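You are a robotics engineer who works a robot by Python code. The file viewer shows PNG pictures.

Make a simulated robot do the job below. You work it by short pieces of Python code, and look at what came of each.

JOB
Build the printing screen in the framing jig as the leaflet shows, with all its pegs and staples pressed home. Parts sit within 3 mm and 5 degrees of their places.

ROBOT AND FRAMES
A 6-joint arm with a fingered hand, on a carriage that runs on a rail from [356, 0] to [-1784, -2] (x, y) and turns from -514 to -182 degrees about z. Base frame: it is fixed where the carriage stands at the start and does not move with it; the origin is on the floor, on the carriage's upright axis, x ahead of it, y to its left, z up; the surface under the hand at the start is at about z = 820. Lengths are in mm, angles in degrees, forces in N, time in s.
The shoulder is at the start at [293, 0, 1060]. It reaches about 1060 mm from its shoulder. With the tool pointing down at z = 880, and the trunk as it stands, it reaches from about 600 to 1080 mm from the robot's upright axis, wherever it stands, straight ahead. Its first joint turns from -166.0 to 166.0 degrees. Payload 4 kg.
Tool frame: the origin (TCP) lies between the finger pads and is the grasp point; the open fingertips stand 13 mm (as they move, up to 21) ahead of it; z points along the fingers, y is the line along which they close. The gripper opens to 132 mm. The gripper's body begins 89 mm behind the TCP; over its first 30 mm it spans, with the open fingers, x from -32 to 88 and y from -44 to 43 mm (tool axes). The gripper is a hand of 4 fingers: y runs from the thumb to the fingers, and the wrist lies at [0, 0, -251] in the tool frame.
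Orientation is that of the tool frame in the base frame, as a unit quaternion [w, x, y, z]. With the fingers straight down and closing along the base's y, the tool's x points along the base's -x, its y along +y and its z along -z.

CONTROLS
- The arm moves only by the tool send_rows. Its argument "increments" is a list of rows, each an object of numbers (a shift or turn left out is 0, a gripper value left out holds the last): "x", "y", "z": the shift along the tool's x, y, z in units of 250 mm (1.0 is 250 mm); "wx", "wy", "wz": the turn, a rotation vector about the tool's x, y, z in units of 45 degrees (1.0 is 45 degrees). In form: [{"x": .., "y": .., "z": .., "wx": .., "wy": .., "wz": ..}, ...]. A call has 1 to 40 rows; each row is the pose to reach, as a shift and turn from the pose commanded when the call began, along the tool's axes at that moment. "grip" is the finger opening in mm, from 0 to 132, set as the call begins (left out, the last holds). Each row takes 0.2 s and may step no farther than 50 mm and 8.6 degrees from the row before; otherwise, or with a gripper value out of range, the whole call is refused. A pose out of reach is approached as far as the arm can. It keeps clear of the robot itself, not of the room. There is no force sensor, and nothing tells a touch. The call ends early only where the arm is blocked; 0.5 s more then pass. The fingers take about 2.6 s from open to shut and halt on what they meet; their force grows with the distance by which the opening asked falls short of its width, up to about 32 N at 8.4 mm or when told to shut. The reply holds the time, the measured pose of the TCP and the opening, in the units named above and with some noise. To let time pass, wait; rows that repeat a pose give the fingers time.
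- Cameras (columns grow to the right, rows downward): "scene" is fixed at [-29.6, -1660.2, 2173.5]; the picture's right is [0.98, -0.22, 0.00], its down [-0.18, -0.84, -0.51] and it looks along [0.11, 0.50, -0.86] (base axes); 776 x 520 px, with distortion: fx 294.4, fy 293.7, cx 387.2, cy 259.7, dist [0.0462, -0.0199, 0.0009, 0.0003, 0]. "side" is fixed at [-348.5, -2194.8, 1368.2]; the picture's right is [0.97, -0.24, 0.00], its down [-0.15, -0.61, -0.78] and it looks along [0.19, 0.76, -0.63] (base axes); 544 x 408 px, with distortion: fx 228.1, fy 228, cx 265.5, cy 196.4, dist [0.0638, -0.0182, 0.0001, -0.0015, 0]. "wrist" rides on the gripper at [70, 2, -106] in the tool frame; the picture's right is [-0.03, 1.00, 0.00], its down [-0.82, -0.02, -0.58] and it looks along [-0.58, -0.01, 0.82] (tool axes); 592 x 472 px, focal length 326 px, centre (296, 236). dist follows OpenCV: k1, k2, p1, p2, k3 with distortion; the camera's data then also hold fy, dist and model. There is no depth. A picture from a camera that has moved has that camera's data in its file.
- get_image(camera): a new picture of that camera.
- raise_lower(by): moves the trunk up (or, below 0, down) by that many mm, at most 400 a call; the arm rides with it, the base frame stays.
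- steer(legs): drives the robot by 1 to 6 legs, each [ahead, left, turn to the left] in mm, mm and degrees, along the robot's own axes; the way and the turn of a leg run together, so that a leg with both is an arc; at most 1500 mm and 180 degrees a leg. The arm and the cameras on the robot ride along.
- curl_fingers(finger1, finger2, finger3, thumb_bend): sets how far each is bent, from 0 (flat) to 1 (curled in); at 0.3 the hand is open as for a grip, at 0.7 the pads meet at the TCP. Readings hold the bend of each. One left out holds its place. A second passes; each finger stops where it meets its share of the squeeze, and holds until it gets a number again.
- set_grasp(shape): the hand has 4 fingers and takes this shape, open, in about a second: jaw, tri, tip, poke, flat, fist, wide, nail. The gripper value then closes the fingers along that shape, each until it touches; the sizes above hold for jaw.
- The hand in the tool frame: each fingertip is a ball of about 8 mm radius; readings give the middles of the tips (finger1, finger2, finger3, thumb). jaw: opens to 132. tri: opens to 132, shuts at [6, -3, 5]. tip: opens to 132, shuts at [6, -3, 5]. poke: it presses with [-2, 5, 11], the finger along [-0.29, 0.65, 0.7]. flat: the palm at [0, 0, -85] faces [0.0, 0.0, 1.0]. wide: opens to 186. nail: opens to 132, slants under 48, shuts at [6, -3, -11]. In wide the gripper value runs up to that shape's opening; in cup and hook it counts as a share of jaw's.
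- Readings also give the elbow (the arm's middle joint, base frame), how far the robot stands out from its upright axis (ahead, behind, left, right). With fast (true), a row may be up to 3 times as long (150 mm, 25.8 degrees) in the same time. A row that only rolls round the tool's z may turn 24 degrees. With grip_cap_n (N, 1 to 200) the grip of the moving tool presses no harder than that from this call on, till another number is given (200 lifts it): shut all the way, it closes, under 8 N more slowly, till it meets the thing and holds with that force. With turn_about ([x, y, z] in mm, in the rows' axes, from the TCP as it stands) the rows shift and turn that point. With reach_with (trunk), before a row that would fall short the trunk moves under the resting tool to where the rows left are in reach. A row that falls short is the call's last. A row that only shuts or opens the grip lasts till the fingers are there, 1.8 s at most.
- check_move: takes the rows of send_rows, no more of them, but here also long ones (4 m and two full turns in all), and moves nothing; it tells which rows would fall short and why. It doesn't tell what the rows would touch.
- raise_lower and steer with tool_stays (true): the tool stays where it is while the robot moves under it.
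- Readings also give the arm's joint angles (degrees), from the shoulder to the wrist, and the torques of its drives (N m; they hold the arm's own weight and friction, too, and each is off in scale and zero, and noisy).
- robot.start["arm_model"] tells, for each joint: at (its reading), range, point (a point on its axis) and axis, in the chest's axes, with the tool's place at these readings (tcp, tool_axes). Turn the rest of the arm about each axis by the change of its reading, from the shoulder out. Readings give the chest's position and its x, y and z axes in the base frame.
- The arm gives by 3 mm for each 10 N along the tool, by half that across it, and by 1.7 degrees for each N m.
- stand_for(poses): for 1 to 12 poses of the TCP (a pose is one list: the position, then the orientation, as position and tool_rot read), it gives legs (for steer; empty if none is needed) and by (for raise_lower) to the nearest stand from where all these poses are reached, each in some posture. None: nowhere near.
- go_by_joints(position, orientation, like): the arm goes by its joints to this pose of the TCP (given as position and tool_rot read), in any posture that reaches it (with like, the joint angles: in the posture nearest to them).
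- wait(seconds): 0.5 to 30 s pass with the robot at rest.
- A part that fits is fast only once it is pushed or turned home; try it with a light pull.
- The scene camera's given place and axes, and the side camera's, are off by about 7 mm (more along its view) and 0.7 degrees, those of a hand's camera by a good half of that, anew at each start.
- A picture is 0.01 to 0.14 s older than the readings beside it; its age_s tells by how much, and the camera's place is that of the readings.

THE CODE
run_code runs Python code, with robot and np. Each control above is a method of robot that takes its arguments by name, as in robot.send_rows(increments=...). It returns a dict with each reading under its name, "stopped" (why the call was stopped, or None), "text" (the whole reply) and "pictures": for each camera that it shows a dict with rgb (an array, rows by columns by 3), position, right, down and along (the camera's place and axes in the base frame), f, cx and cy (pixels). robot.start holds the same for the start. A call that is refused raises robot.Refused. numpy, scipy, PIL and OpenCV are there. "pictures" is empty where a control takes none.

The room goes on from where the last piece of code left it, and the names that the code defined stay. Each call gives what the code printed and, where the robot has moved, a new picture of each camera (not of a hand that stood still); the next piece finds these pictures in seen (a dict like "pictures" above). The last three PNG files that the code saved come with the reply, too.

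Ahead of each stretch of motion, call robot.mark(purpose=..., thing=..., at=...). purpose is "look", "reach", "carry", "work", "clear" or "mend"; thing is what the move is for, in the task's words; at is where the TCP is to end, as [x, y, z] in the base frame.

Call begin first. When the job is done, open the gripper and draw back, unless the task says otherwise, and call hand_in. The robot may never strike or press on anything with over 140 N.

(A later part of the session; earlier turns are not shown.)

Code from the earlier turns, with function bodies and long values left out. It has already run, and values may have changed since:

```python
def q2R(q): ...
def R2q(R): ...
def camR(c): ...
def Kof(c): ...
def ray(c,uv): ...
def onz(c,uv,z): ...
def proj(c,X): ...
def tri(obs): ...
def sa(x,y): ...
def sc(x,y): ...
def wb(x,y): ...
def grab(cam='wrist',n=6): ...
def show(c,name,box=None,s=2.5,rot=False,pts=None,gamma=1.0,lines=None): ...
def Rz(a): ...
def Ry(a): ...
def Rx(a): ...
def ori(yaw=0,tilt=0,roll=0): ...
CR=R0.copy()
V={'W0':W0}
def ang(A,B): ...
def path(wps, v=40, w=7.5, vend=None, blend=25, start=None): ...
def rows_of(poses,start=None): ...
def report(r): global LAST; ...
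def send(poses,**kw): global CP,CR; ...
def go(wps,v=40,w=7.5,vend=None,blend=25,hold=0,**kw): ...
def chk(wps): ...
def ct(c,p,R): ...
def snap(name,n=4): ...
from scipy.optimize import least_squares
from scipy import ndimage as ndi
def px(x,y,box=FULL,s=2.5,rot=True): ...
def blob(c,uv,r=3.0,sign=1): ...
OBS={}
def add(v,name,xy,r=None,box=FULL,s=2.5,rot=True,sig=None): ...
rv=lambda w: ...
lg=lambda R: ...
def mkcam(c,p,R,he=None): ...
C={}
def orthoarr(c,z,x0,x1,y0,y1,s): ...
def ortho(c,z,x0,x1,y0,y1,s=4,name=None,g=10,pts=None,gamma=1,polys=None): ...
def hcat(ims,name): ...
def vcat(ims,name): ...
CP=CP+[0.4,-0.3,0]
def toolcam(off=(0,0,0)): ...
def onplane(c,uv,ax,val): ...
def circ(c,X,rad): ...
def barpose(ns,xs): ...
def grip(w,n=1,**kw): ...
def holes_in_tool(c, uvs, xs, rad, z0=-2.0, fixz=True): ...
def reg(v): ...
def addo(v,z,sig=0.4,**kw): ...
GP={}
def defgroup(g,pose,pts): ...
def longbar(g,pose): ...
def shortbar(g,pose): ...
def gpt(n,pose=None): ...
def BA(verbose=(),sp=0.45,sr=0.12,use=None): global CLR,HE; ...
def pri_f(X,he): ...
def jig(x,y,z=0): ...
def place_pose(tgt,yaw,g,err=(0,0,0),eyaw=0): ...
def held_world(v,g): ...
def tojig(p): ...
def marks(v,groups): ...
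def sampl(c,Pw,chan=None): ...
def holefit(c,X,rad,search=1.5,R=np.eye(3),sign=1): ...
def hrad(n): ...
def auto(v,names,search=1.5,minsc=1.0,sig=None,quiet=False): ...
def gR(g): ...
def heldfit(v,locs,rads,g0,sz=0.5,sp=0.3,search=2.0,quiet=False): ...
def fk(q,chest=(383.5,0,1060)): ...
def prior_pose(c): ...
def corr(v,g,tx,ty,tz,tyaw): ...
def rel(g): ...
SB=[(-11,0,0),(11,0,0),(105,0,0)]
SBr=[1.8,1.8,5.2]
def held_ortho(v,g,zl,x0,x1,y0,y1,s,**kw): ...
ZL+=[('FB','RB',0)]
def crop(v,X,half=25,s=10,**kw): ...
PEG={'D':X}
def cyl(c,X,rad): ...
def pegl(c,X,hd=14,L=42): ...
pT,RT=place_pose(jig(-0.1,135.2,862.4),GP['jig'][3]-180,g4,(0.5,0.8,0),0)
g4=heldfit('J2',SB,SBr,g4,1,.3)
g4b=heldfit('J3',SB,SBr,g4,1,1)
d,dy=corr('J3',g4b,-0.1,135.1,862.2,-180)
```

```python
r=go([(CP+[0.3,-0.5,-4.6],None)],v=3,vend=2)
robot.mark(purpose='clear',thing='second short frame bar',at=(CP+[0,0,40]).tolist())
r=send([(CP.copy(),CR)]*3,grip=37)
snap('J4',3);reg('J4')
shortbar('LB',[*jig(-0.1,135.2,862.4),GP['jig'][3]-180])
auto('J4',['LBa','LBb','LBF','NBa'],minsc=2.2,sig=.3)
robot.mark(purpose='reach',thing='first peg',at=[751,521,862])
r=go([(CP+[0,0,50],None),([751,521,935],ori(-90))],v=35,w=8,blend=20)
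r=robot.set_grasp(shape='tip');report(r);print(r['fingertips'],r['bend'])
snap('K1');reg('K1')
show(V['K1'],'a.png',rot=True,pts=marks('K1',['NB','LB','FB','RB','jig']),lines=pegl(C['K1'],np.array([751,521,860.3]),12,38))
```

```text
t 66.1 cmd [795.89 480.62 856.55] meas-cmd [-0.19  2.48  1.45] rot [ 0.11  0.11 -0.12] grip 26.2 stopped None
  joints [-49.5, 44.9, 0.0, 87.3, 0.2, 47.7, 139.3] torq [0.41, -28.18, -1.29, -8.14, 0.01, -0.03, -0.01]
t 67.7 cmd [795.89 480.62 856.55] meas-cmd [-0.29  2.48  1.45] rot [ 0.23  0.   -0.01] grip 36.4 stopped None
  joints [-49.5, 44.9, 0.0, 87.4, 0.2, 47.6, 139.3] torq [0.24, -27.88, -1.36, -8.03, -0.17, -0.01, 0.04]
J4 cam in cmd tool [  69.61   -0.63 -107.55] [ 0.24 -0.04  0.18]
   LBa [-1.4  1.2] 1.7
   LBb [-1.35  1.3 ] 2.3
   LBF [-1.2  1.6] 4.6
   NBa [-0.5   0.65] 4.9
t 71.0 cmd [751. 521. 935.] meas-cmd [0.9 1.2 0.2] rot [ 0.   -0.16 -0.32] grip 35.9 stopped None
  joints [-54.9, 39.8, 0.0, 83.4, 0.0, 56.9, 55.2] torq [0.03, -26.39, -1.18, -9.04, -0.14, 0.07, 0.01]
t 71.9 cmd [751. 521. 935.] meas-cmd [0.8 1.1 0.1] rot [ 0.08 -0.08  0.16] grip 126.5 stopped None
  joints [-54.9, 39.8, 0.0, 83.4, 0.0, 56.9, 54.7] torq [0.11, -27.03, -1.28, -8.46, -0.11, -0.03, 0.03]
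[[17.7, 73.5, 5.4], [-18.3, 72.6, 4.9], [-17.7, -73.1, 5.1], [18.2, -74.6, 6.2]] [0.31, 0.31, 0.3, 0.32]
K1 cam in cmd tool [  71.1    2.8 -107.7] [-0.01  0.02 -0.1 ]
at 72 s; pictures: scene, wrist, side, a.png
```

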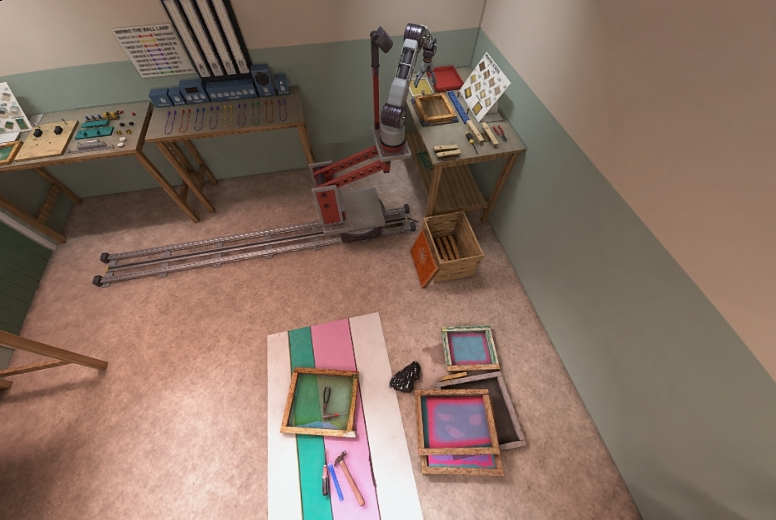

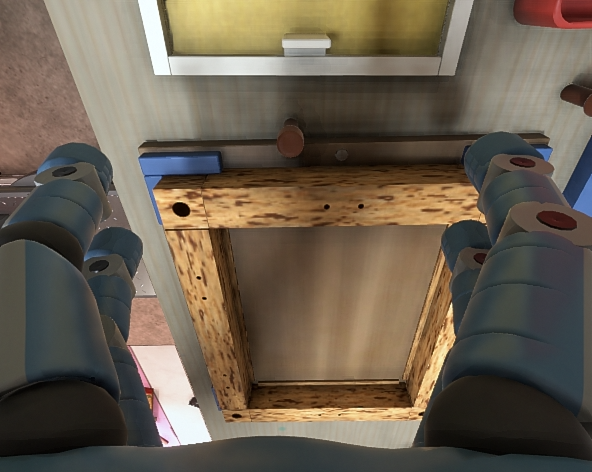

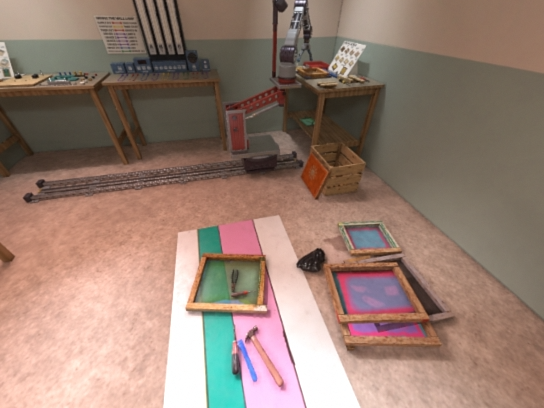

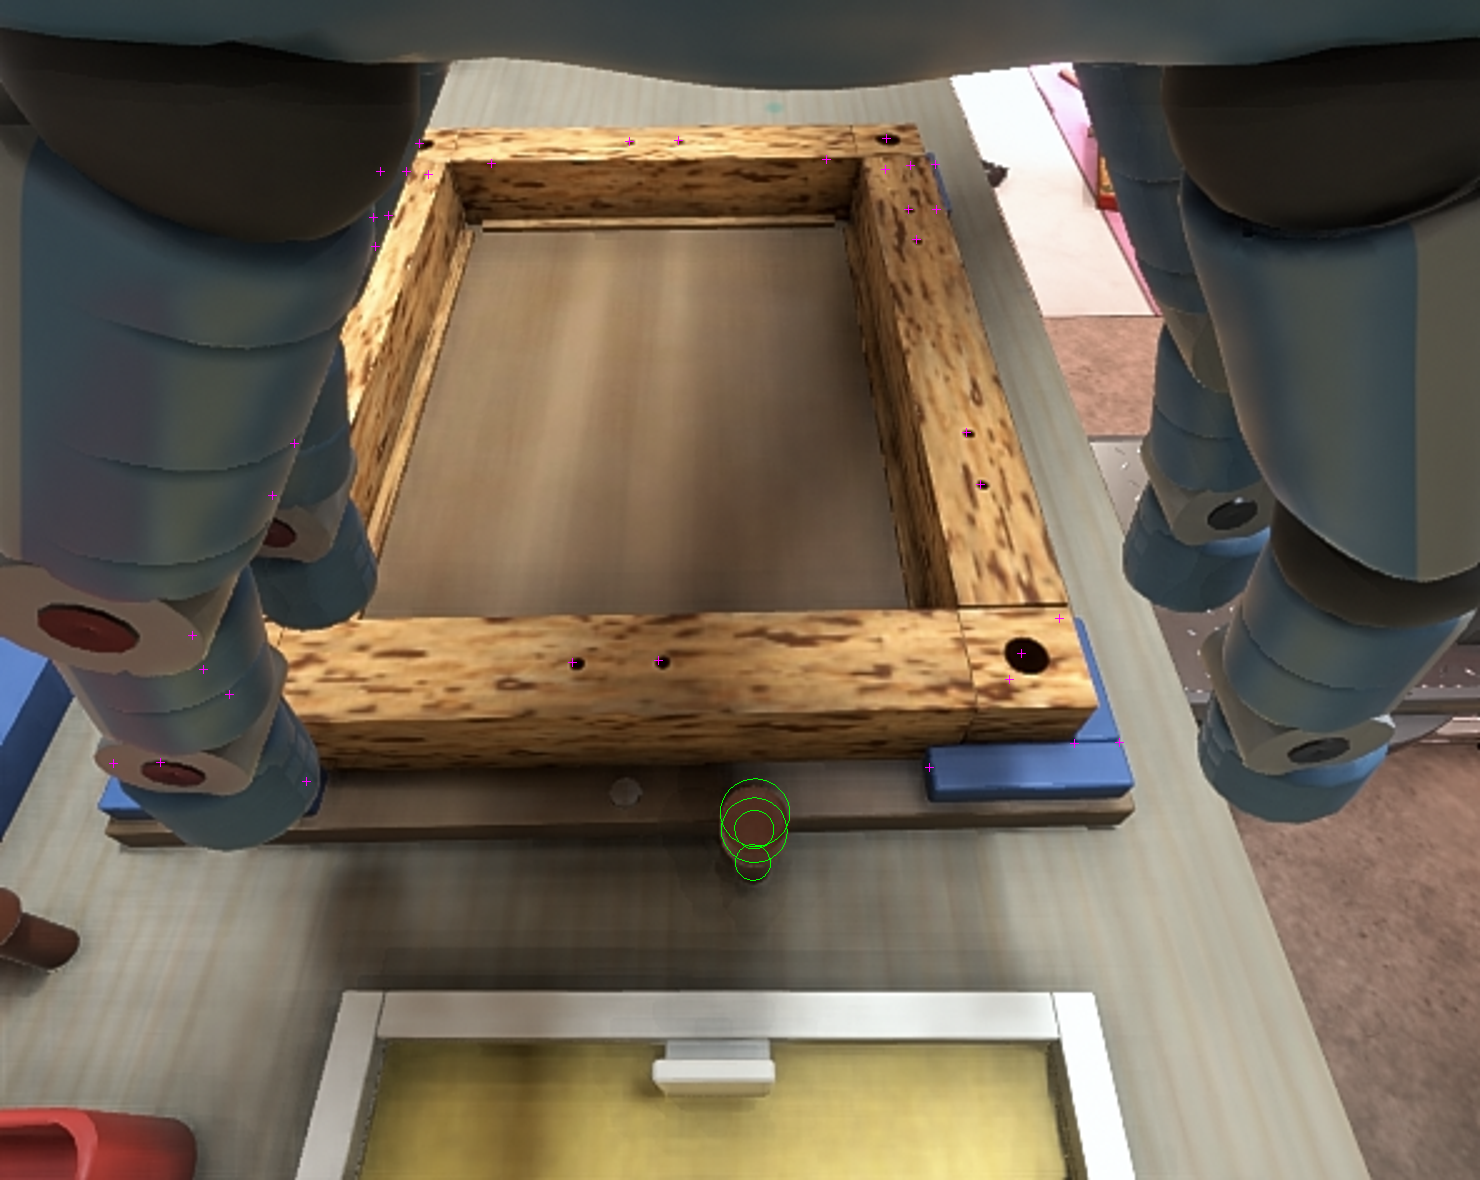

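```python
GP['LB'][:2]+=[-1.2,1.2]
for k in [k for k in OBS if k[0]=='J4']: OBS.pop(k)
auto('J4',['LBa','LBb','LBF','NBa'],minsc=2.2,sig=.3)
auto('K1',['LBa','LBb','LBF','NBa','NBb','NBc','NBd','RBN','RBa','RBb'],minsc=2.2)
ZL+=[('FB','LB',0)]
BA(['J4','K1'],sp=.5,sr=.07)
for g in ['FB','NB','RB','LB']: rel(g)
for a,b in [('LBF','NBN'),('LBN','FBF'),('RBN','NBF'),('RBF','FBN')]: print(a,tojig(gpt(a)),(gpt(a)-gpt(b))[:2])
for rad in (5,5.2,5.3,5.4,5.5,5.6): print(rad,holefit(C['K1'],gpt('LBF'),rad)[1])
hcat([ortho(C['K1'],862.4,650,710,455,515,9,gamma=.5),ortho(C['K1'],860.3,725,790,505,590,7,gamma=.6)],'a.png')
ortho(C['K1'],830,650,960,500,610,5,'b.png')
```

```text
LBa [-0.2  0. ] 1.7
   LBb [-0.15  0.1 ] 2.3
   LBF [0.05 0.4 ] 4.7
   NBa [-0.5   0.65] 4.9
   LBa [-0.05 -0.95] 2.7
   LBb [ 0.   -0.85] 2.5
   LBF [ 0.1 -0.3] 5.1
   NBa [-0.75  0.55] 5.0
   NBb [-0.7   0.55] 5.0
   NBc [-0.55  1.35] 3.2
   NBd [-0.6  1. ] 3.3
   RBN [-0.4  1.5] 4.2
   RBa [-0.8  1.2] 3.7
   RBb [-0.85  1.7 ] 3.7
HE delta [-3.31  2.15 -1.71  0.02 -0.27 -0.06] sd [0.24 0.2  0.94 0.03 0.04 0.07] clr 1.40 rms 0.15
  J4 [ 0.3  -0.72 -0.13 -0.    0.03 -0.02] vs cmd [-0.07  1.53  0.72] [ 0.22  0.04 -0.1 ]
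  K1 [ 0.4   0.2   0.28 -0.05  0.01  0.04] vs cmd [1.17 1.23 0.93] [-0.03  0.01  0.2 ]
FB [105.58  -0.01 862.52] 90.04
NB [-106.      0.19  862.51] -90.02
RB [   0.3  -135.04  862.49] -0.03
LB [ -0.69 135.53 862.56] -180.25
LBF [-105.69  135.99  862.56] [0.27 0.8 ]
LBN [104.31 135.06 862.56] [-1.18  0.07]
RBN [-104.7  -134.99  862.49] [ 1.34 -0.18]
RBF [ 105.3  -135.09  862.49] [-0.37 -0.08]
5 4.594932547113578
5.2 5.129234882366433
5.3 5.29421814606024
5.4 5.399059716069546
5.5 5.444163993589376
5.6 5.414080907860134
at 72 s; pictures: a.png, b.png
```

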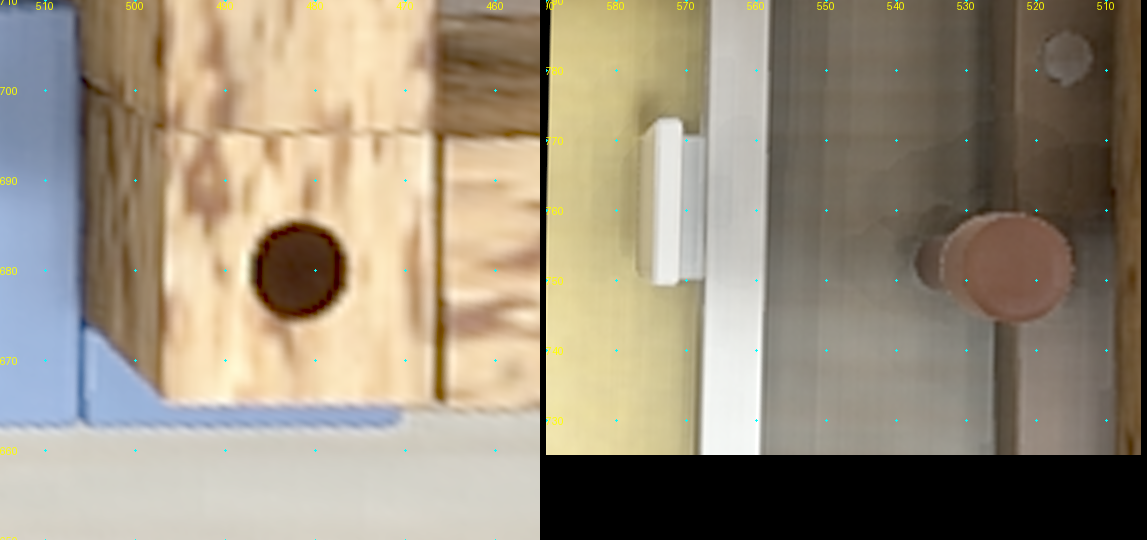

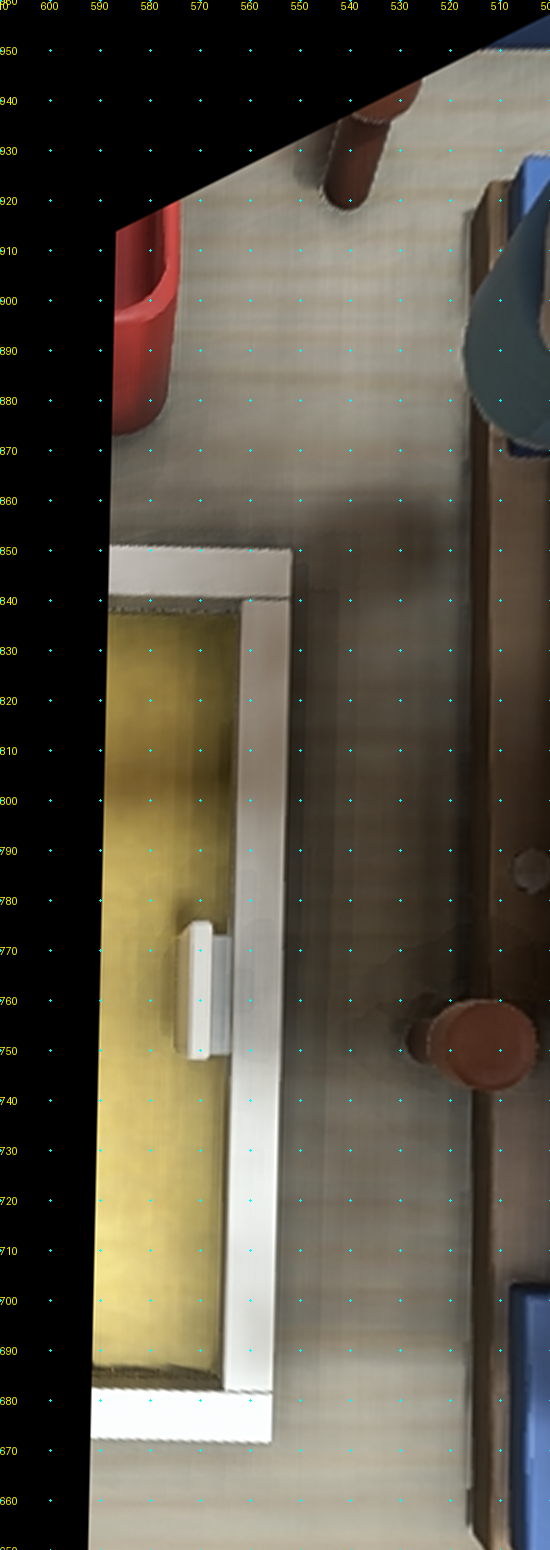

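```python
r=go([([754,515.5,895],ori(-90))],v=6,grip=30,hold=3)
print(r['fingertips'],r['bend'])
snap('K2');reg('K2')
PEG['A']=np.array([751.8,522.5,860.3])
show(V['K2'],'a.png',rot=True,lines=pegl(C['K2'],PEG['A'],12,38)+[circ(toolcam(),f,8) for f in r['fingertips']])
```

```text
t 74.3 cmd [754.  515.5 895. ] meas-cmd [0.1 0.9 1.3] rot [ 0.08 -0.08  0.16] grip 26.8 stopped None
  joints [-54.4, 42.1, 0.0, 85.8, 0.0, 52.1, 54.2] torq [0.11, -27.46, -1.25, -8.24, -0.13, -0.02, 0.03]
[[17.2, 16.9, 3.1], [-18.8, 16.9, 4.6], [-17.7, -16.8, 3.6], [18.5, -21.0, 4.0]] [0.65, 0.65, 0.65, 0.61]
K2 cam in cmd tool [  70.6    2.5 -107.2] [ 0.04  0.01 -0.27]
at 74 s; pictures: scene, wrist, side, a.png
```

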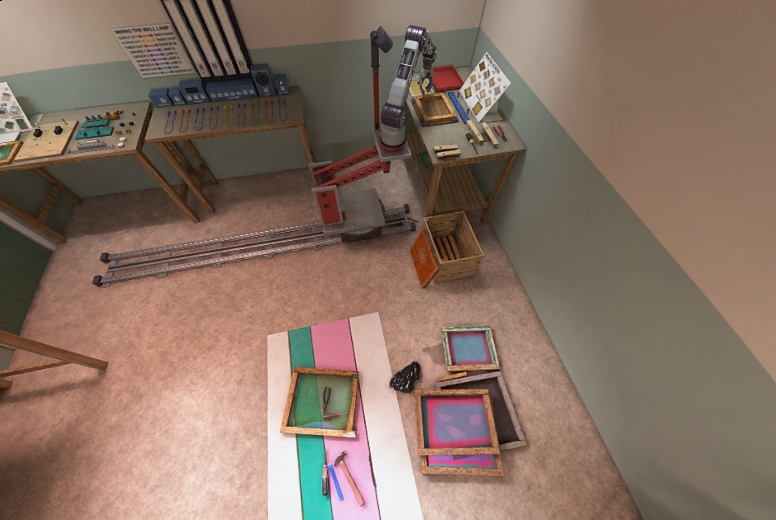

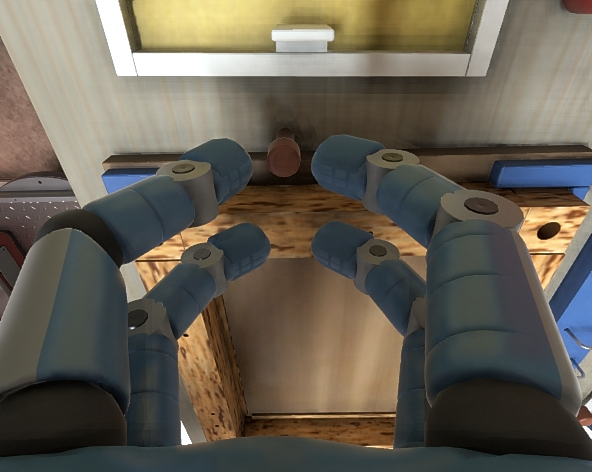

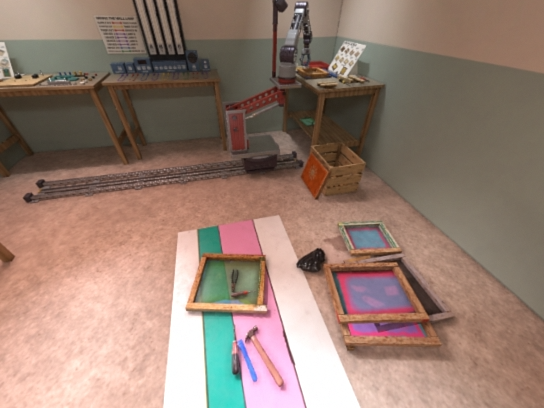

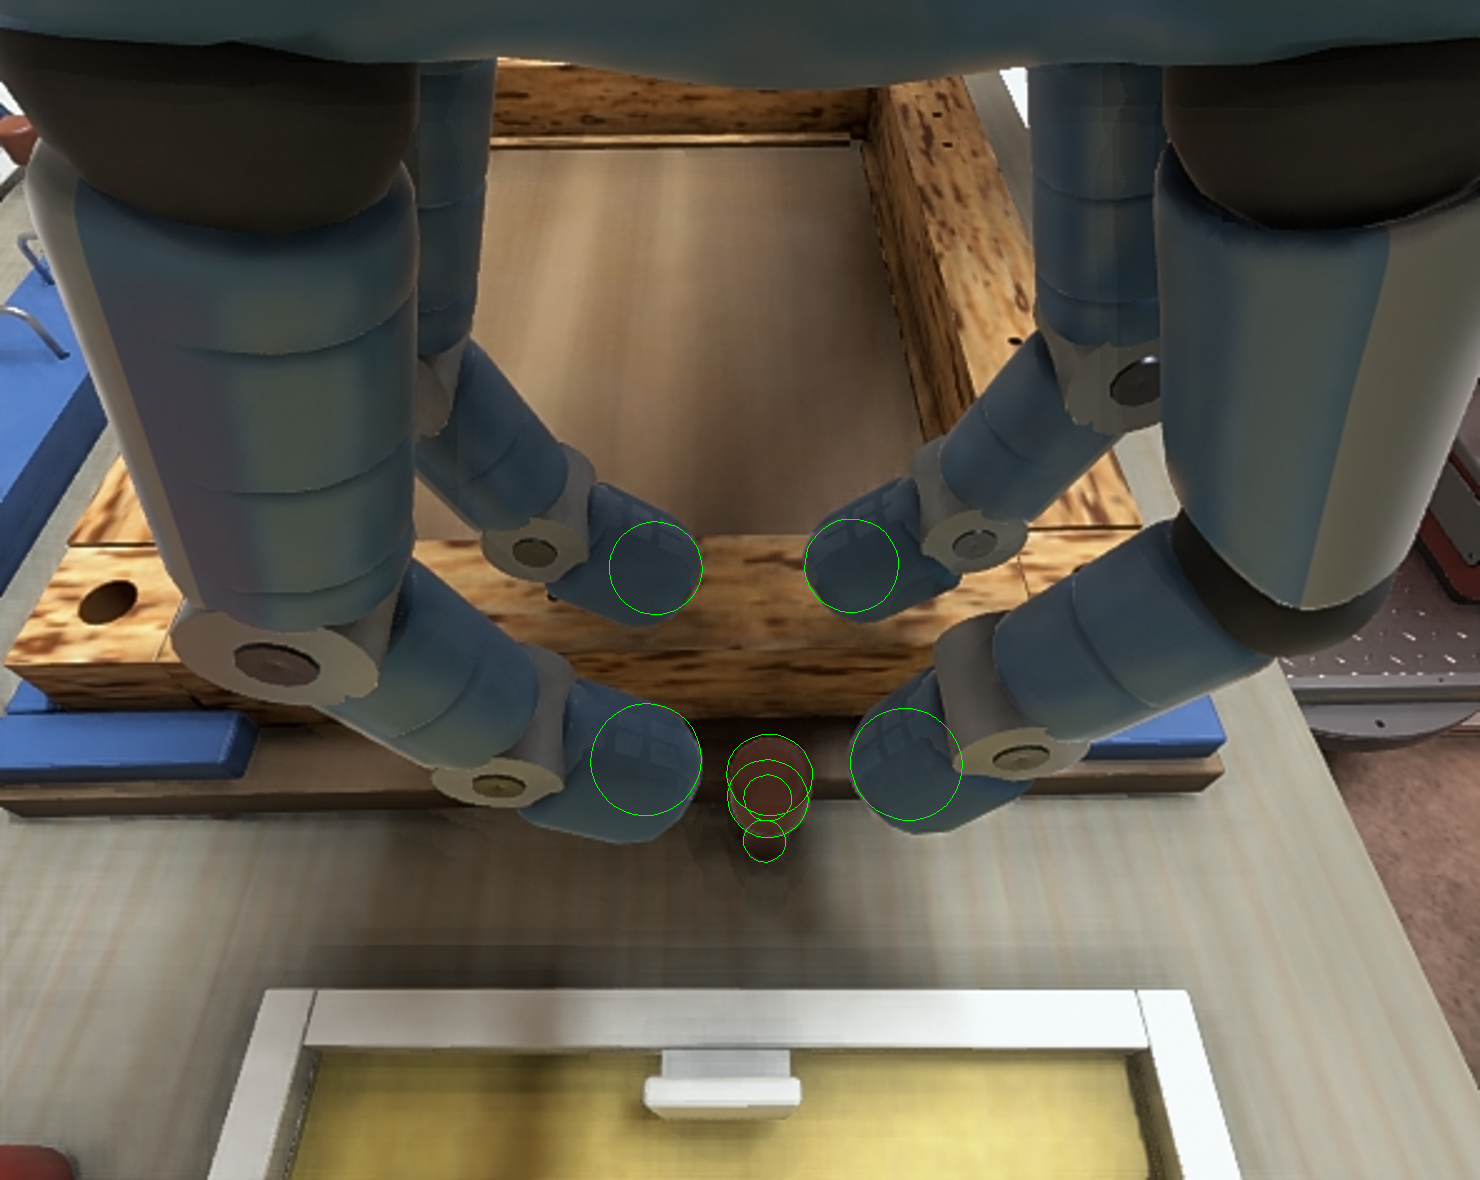

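```python
PIN=np.array([18,0,4.5])
def pinch_pose(Pw,R,pin=None): return np.array(Pw,float)-R@(PIN if pin is None else pin),R
robot.mark(purpose='reach',thing='first peg',at=pinch_pose(PEG['A']-[0,0,5.5],ori(-90,30))[0].tolist())
p,R=pinch_pose(PEG['A']+[-0.5,-1,14],ori(-90,30))
r=go([(p,R)],v=20,w=6,grip=30,hold=1)
print(r['fingertips'],r['bend'])
snap('K3');reg('K3')
show(V['K3'],'a.png',rot=True,pts=marks('K3',['NB','LB','FB','RB','jig']),lines=pegl(C['K3'],PEG['A'],12,38)+[circ(toolcam(),f,8) for f in r['fingertips']])
```

```text
t 76.0 cmd [751.3  508.16 887.2 ] meas-cmd [0.8  0.94 1.1 ] rot [ 0.18  0.33 -0.01] grip 29.7 stopped None
  joints [-59.9, 58.5, 0.0, 59.4, -14.2, 88.7, 63.5] torq [0.29, -31.2, -1.31, -8.67, -0.38, 0.48, -0.03]
[[17.9, 22.9, 5.5], [-18.1, 22.6, 4.8], [-17.5, -23.5, 4.4], [18.2, -23.3, 5.2]] [0.61, 0.61, 0.61, 0.61]
K3 cam in cmd tool [  70.22    2.2  -108.44] [ 0.35  0.03 -0.19]
at 76 s; pictures: scene, wrist, side, a.png
```

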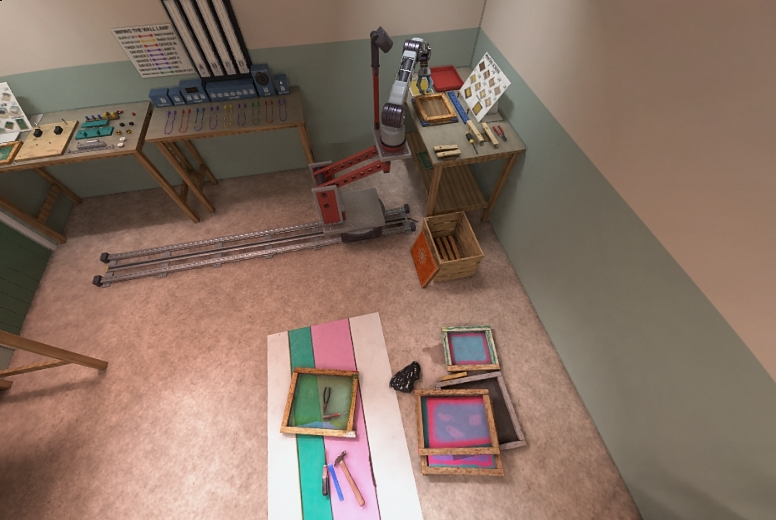

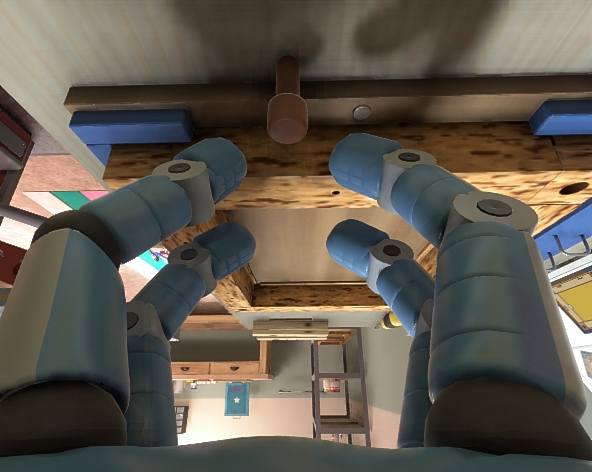

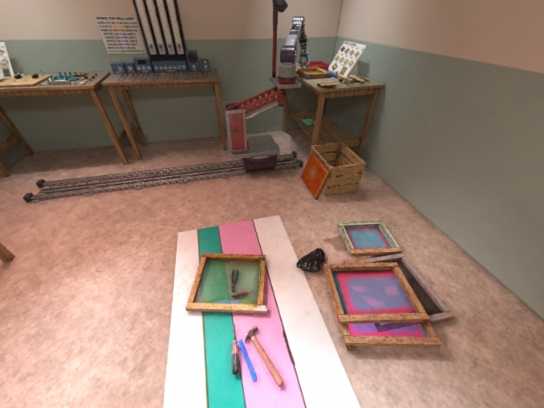

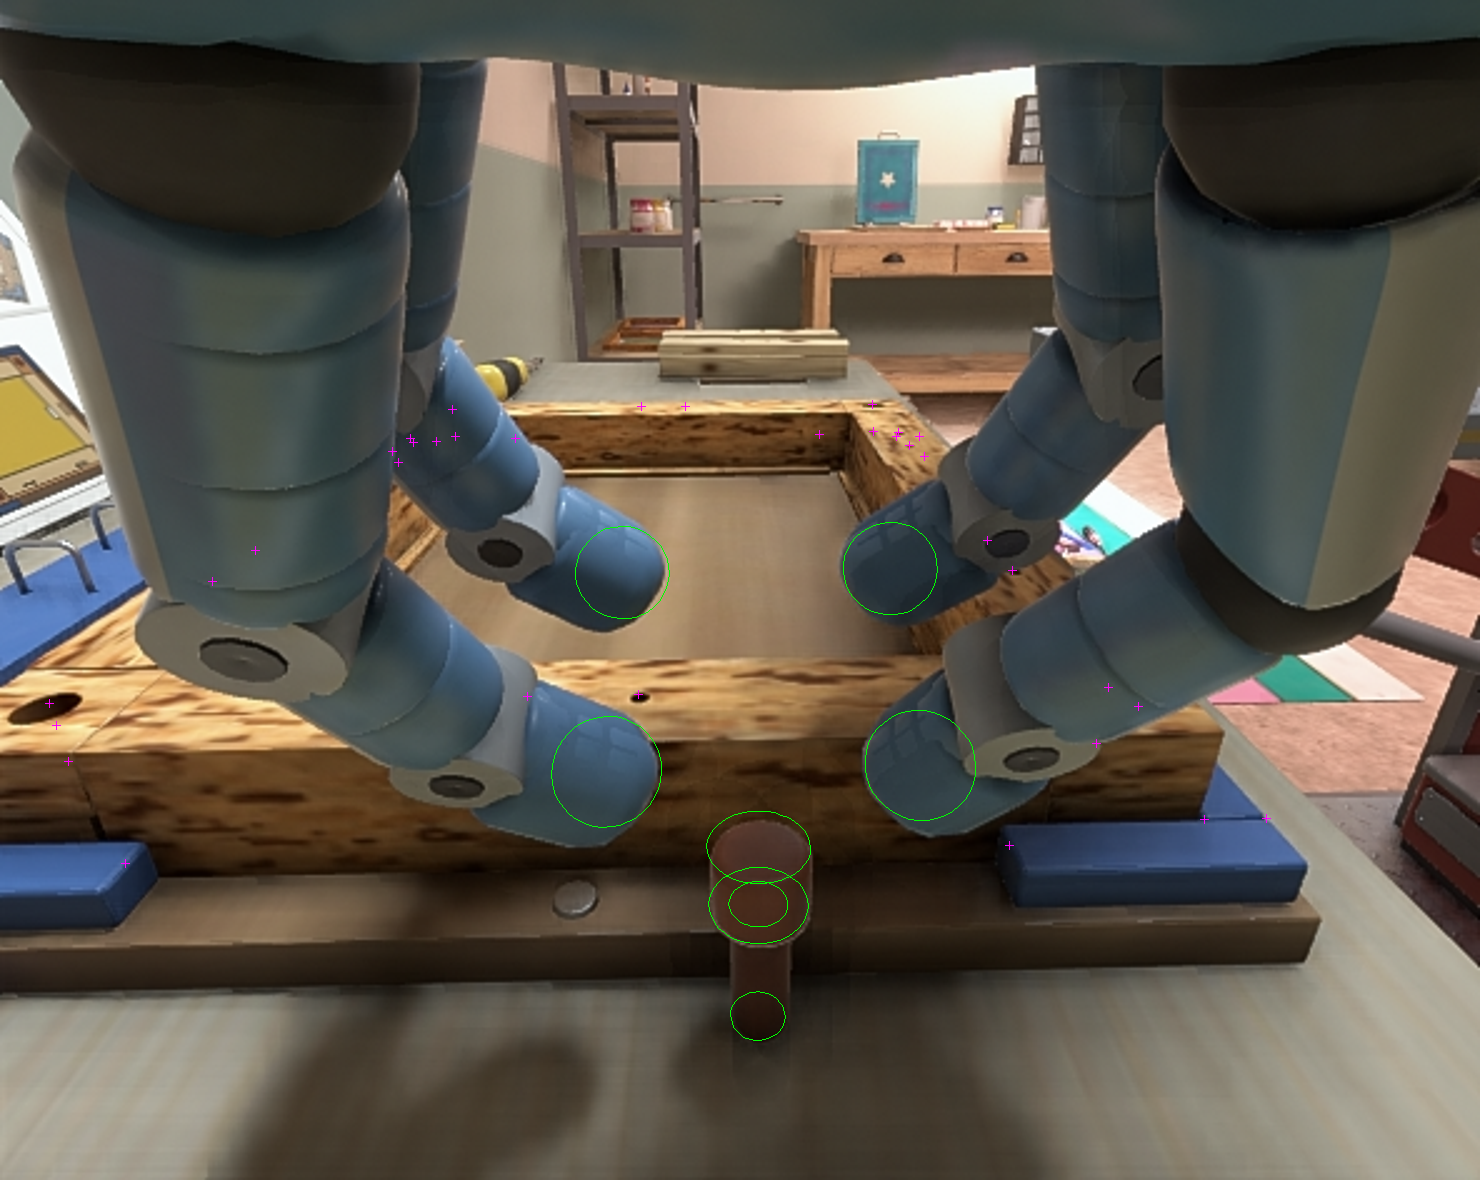

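```python
auto('K3',['LBb','LBN'],minsc=2.5,search=2.5)
auto('K2',['LBN','NBb','NBc','NBd'],minsc=2.5,search=2.5)
BA(['K2','K3'],sp=.5,sr=.07)
PG=dict(rh=8.0,rs=4.75,hd=12.0,L=38.0)
def colsamp(c,uv):
    if 'lab' not in c: c['lab']=np.sqrt(np.clip(c['rgb'],0,None))
    return np.stack([ndi.map_coordinates(c['lab'][...,k],[uv[...,1],uv[...,0]],order=1,mode='nearest') for k in range(3)],-1)
def peg_sil(c,top,ax,parts):
    # ax: unit vector from the head's top to the tip
    v=top+ax*19-c['position']; s=np.cross(ax,v);s/=np.linalg.norm(s); n=np.cross(ax,s); n*=np.sign(-n@v)  # n toward camera
    Pp=[];T=[]
    def line(r,h0,h1,k):
        for sg in (1,-1):
            for h in np.linspace(h0,h1,k): Pp.append(top+ax*h+sg*r*s);T.append(ax)
    def arc(r,h,a0,a1,k):
        for a in np.radians(np.linspace(a0,a1,k)): Pp.append(top+ax*h+r*(np.cos(a)*n+np.sin(a)*s));T.append(-np.sin(a)*n+np.cos(a)*s)
    if 's' in parts: line(PG['rs'],21,PG['L']-2,10)
    if 'S' in parts: line(PG['rs'],19,27,8)
    if 'h' in parts: line(PG['rh'],2,PG['hd']-2,6)
    if 't' in parts: arc(PG['rh']-.35,0.3,135,225,9)
    if 'u' in parts: arc(PG['rh']-.35,PG['hd']-.3,-45,45,9)
    if 'e' in parts: arc(PG['rs']-.25,PG['L']-.25,-50,50,9)
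    return np.array(Pp),np.array(T)
def edge_off(c,Pw,T,rng):
    u=proj(c,Pw);t=proj(c,Pw+T*.1)-u;t/=np.linalg.norm(t,axis=1,keepdims=True);n=np.c_[-t[:,1],t[:,0]]
    o=np.arange(-rng,rng+.01,.1); uv=u[:,None]+n[:,None]*o[None,:,None]
    g=sum(colsamp(c,uv+n[:,None]*.8+t[:,None]*k)-colsamp(c,uv-n[:,None]*.8+t[:,None]*k) for k in (-.7,0,.7))/3
    m=np.linalg.norm(g,axis=-1)+1.5*np.abs(g[...,0]-g[...,1]); m=m*np.exp(-(o/rng)**2*.5); k=m.argmax(1)
    return u+n*o[k][:,None],n,m.max(1)
def pegfit(c,top,ax,parts='shtue',stop=(3,3,3),sax=3.,rngs=(5,3,2,1.5),quiet=False):
    top=np.array(top,float);ax=np.array(ax,float);ax/=np.linalg.norm(ax)
    e1=np.cross(ax,c['right']);e1/=np.linalg.norm(e1);e2=np.cross(ax,e1);x=np.zeros(5)
    un=lambda x:(top+x[:3],(lambda a:a/np.linalg.norm(a))(ax+np.radians(x[3])*e1+np.radians(x[4])*e2))
    for rng in rngs:
        Pw,T=peg_sil(c,*un(x),parts);E,n,m=edge_off(c,Pw,T,rng);w=np.clip(m/1.2,0.1,1)
        def f(x):
            e=((proj(c,peg_sil(c,*un(x),parts)[0])-E)*n).sum(1)/.4*w
            return np.r_[e/(1+(e/1.5)**2)**.35,x[:3]/np.array(stop),x[3:]/sax]
        s=least_squares(f,x);x=s.x
    if not quiet: print('pegfit d',x,'rms %.2f'%np.sqrt((s.fun[:-5]**2).mean()),'sd',np.sqrt(np.diag(np.linalg.inv(s.jac.T@s.jac))))
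    return (*un(x),E)
def pegshow(c,top,ax,E,name=None,half=55,s=8,extra=None):
    u=proj(c,top+ax*19);box=(int(u[0]-half*.8),int(u[1]-half),int(u[0]+half*.8),int(u[1]+half))
    s1=np.cross(ax,c['right']);s1/=np.linalg.norm(s1);s2=np.cross(ax,s1);t=np.linspace(0,2*np.pi,40)
    ci=lambda h,r: proj(c,top+ax*h+r*(np.cos(t)[:,None]*s1+np.sin(t)[:,None]*s2))
    return show(c,name or '/tmp/x.png',box,s=s,rot=True,pts=E,gamma=.7,lines=[ci(0,PG['rh']),ci(PG['hd'],PG['rh']),ci(PG['L'],PG['rs'])]+(extra or []))
DN=np.array([0,0,-1.])
ims=[]
for v in ['K1','K2','K3']:
    top,ax,E=pegfit(C[v],PEG['A'],DN,stop=(3,3,.3),sax=.1);print(top);ims.append(pegshow(C[v],top,ax,E,s=6))
hcat(ims,'a.png')
```

```text
LBb [-0.3  0.9] 2.2
   LBN [-0.75  2.1 ] 4.0
   LBN [0.05 1.15] 4.1
   NBb [0.1 0.1] 4.6
   NBc [0.1  0.55] 3.7
   NBd [0.2  0.45] 3.7
HE delta [-3.37  2.09 -1.03  0.01 -0.28 -0.07] sd [0.22 0.19 0.77 0.03 0.03 0.06] clr 1.41 rms 0.15
  K2 [-0.11 -0.39 -0.09 -0.02 -0.04 -0.03] vs cmd [0.27 0.37 1.  ] [ 0.03 -0.04  0.18]
  K3 [-0.08 -0.3   0.35 -0.01 -0.02 -0.01] vs cmd [0.03 0.71 1.5 ] [ 0.12  0.35 -0.02]
pegfit d [-0.05  0.31  0.1   0.05 -0.  ] rms 0.77 sd [0.06 0.12 0.28 0.09 0.09]
[751.75 522.81 860.4 ]
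pegfit d [-0.35  0.08  0.24  0.08 -0.  ] rms 0.81 sd [0.05 0.12 0.27 0.09 0.09]
[751.45 522.58 860.54]
pegfit d [-0.46  0.96 -0.05  0.08  0.04] rms 1.00 sd [0.04 0.22 0.21 0.1  0.09]
[751.34 523.46 860.25]
at 76 s; pictures: x.png, a.png
```

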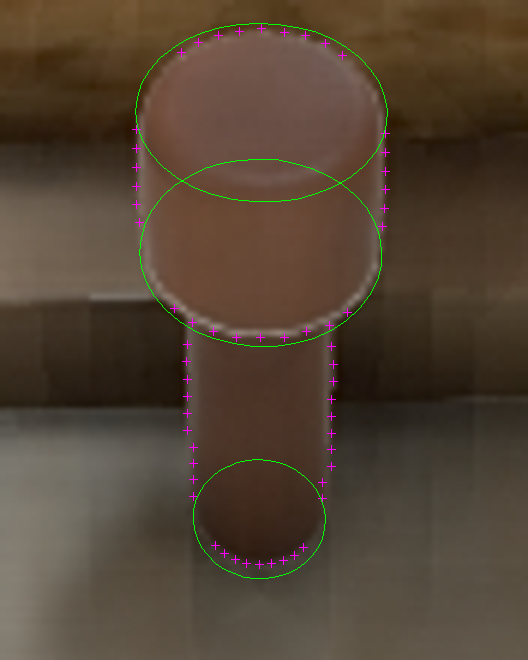

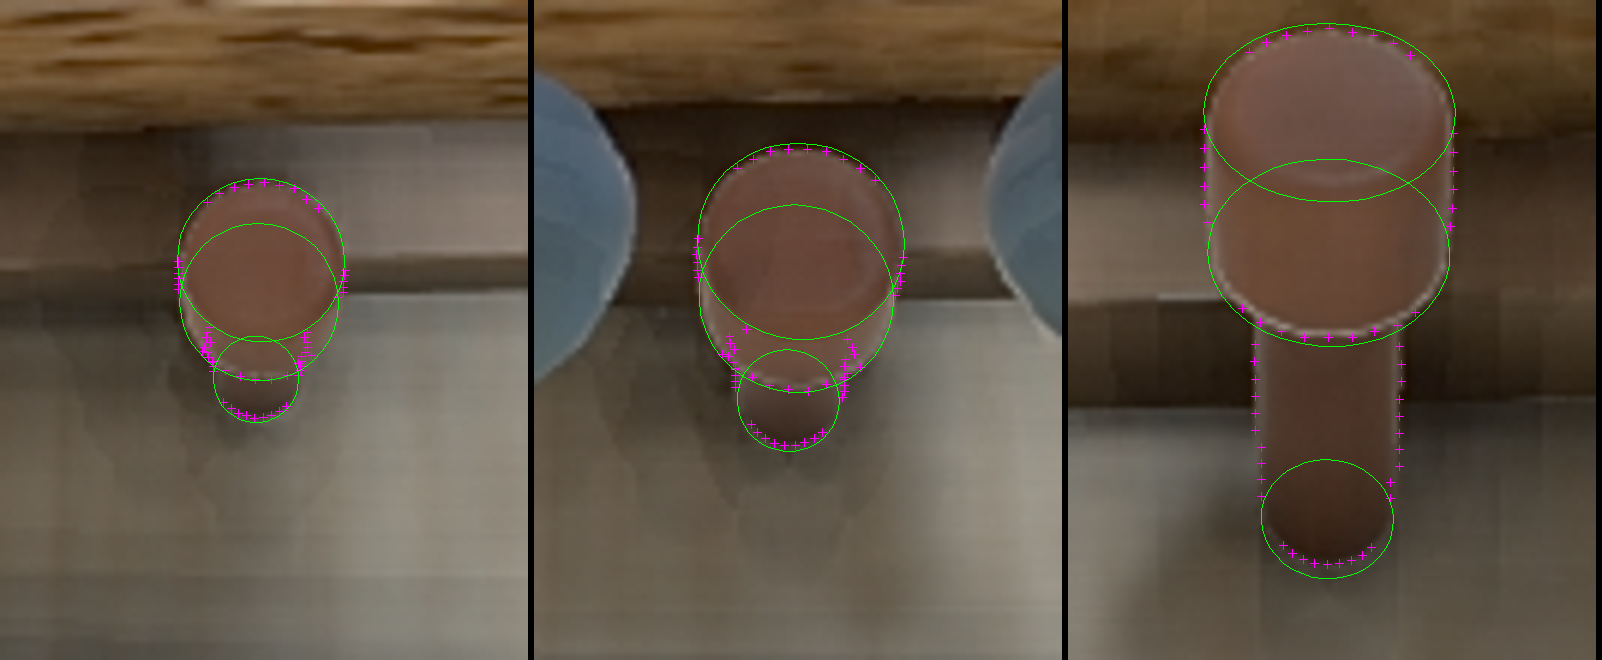

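```python
PG.update(rs=4.95)
src_old=peg_sil
def peg_sil(c,top,ax,parts):
    v=top+ax*19-c['position']; s=np.cross(ax,v);s/=np.linalg.norm(s); n=np.cross(ax,s); n*=np.sign(-n@v)
    Pp=[];T=[]
    def line(r,h0,h1,k):
        for sg in (1,-1):
            for h in np.linspace(h0,h1,k): Pp.append(top+ax*h+sg*r*s);T.append(ax)
    def arc(r,h,a0,a1,k):
        for a in np.radians(np.linspace(a0,a1,k)): Pp.append(top+ax*h+r*(np.cos(a)*n+np.sin(a)*s));T.append(-np.sin(a)*n+np.cos(a)*s)
    if 's' in parts: line(PG['rs'],22,PG['L']-2.5,10)
    if 'S' in parts: line(PG['rs'],21,28,8)
    if 'h' in parts: line(PG['rh'],2,PG['hd']-2,6)
    if 't' in parts: arc(PG['rh']-.35,0.35,140,220,9)
    if 'u' in parts: arc(PG['rh']-.35,PG['hd']-.35,-40,40,9)
    if 'e' in parts: arc(PG['rs']-.6,PG['L']-.6,-50,50,9)
    return np.array(Pp),np.array(T)
ZT=GP['B1'][2]-28; ZF=GP['FB'][2]; print(ZT,ZF)
top,ax,E=pegfit(C['K3'],[751.5,523,ZT+38],DN,stop=(3,3,.3),sax=.1);print(top)
PEG['A']=top
def pinch_now(v):
    ft=np.array(V[v]['r']['fingertips']); return C[v]['tp']+C[v]['tR']@np.array([18,(ft[0,1]+ft[3,1])/2*.5,4.7])
d=top-[0,0,5.5]-pinch_now('K3');print(d)
r=go([(CP+d,None)],v=8,vend=2,hold=1)
snap('K4',3);reg('K4')
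top2,ax,E=pegfit(C['K4'],top,DN,stop=(3,3,.3),sax=.1);print('peg - pinch',top2-pinch_now('K4'))
pegshow(C['K4'],top2,ax,E,'a.png',half=70)
```

```text
821.8285034153769 861.8399897188557
pegfit d [-0.22 -0.16 -0.1   0.11  0.07] rms 0.79 sd [0.05 0.2  0.19 0.09 0.09]
[751.28 522.84 859.73]
[  0.13   0.7  -21.42]
t 76.9 cmd [751.43 508.86 865.77] meas-cmd [-0.53 -0.46  2.63] rot [ 0.18  0.33 -0.01] grip 29.7 stopped None
  joints [-59.9, 60.0, 0.0, 59.7, -14.2, 87.0, 63.9] torq [-0.08, -32.03, -0.93, -7.92, -0.41, 0.42, 0.01]
K4 cam in cmd tool [  68.55    1.47 -108.54] [ 0.35 -0.04 -0.25]
pegfit d [-0.61 -0.26 -0.19  0.03  0.04] rms 0.78 sd [0.04 0.19 0.16 0.1  0.08]
peg - pinch [0.07 0.58 4.7 ]
at 77 s; pictures: scene, wrist, side, a.png
```

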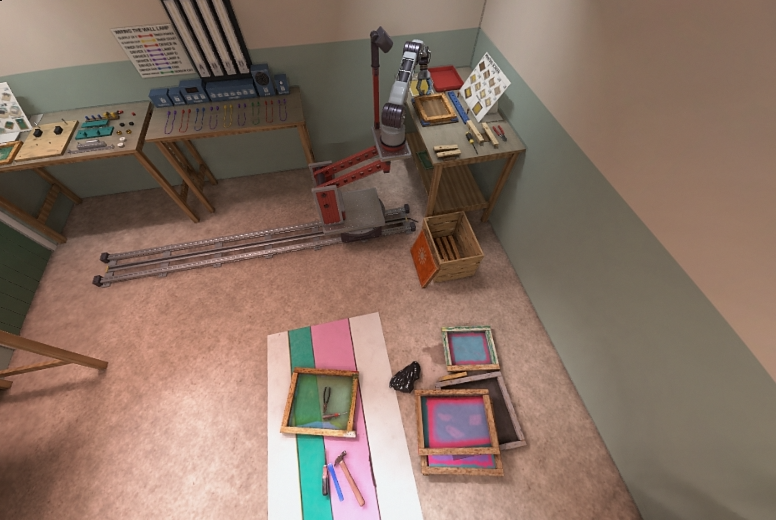

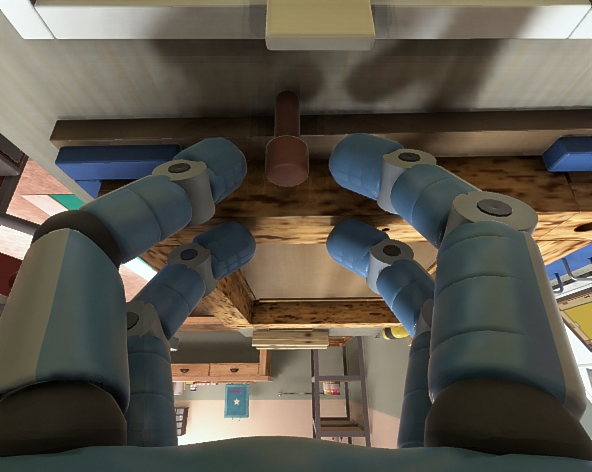

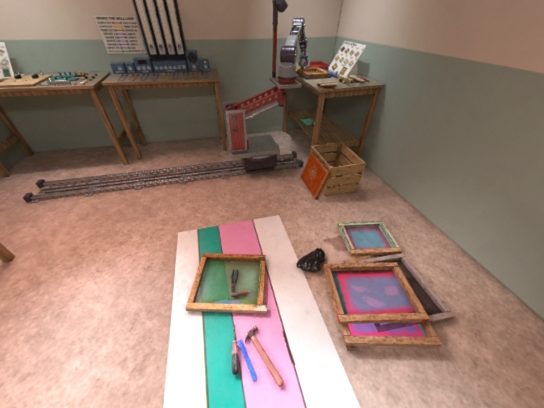

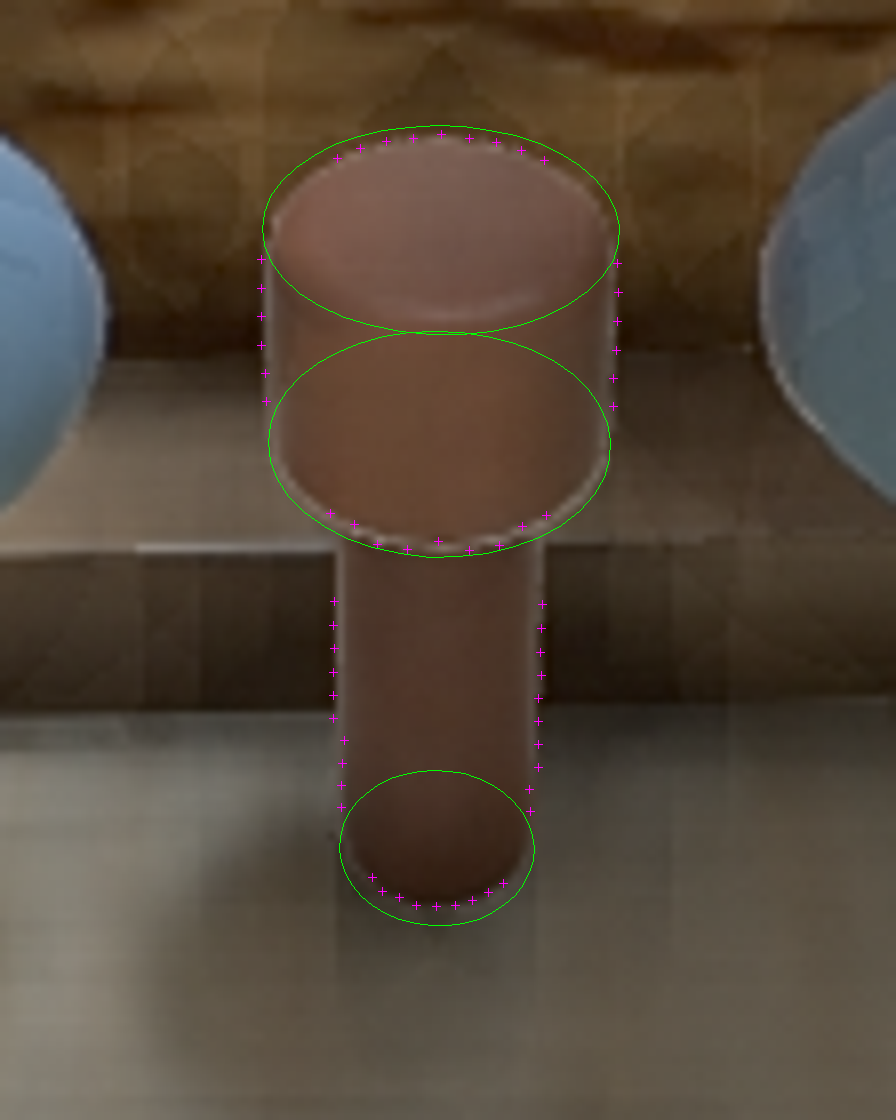

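```python
def toolview(v):
    tc=toolcam();tc['rgb']=V[v]['rgb'];return tc
def peg_in_tool(v,top,ax,name='a.png',**kw):
    tc=toolview(v);t,a,E=pegfit(tc,top,ax,**kw)
    R=C[v]['tR'];print('  peg top in tool',t,'axis world',np.degrees((R@a)[:2]),'tip world',C[v]['tp']+R@(t+a*38))
    pegshow(tc,t,a,E,name,half=70,s=6);return t,a
r=send([(CP+[0,0.5,-0.7],CR)]*3,grip=0,grip_cap_n=6);print(r['fingertips'],r['bend'])
snap('K5',3);reg('K5')
t0=C['K5']['tR'].T@(top2-C['K5']['tp']);a0=C['K5']['tR'].T@DN
pt,pa=peg_in_tool('K5',t0,a0,parts='stue')
```

```text
t 78.6 cmd [751.43 509.36 865.07] meas-cmd [0.57 0.24 1.43] rot [ 0.18  0.33 -0.01] grip 10.4 stopped None
  joints [-59.9, 60.2, 0.0, 59.4, -14.2, 87.1, 63.9] torq [0.24, -31.4, -1.21, -7.88, -0.29, 0.32, 0.0]
[[18.9, 12.9, 5.3], [-17.7, 12.1, 3.1], [-18.0, -0.3, 2.0], [18.3, -12.8, 5.1]] [0.67, 0.68, 0.73, 0.66]
K5 cam in cmd tool [  69.59    1.77 -109.14] [ 0.36  0.14 -0.2 ]
pegfit d [ 0.62  0.99 -0.72  0.7   0.21] rms 0.60 sd [0.17 0.14 0.35 0.25 0.28]
  peg top in tool [15.17  0.31 -0.77] axis world [-0.23 -0.7 ] tip world [751.51 523.02 821.86]
at 79 s; pictures: scene, wrist, side, a.png
```

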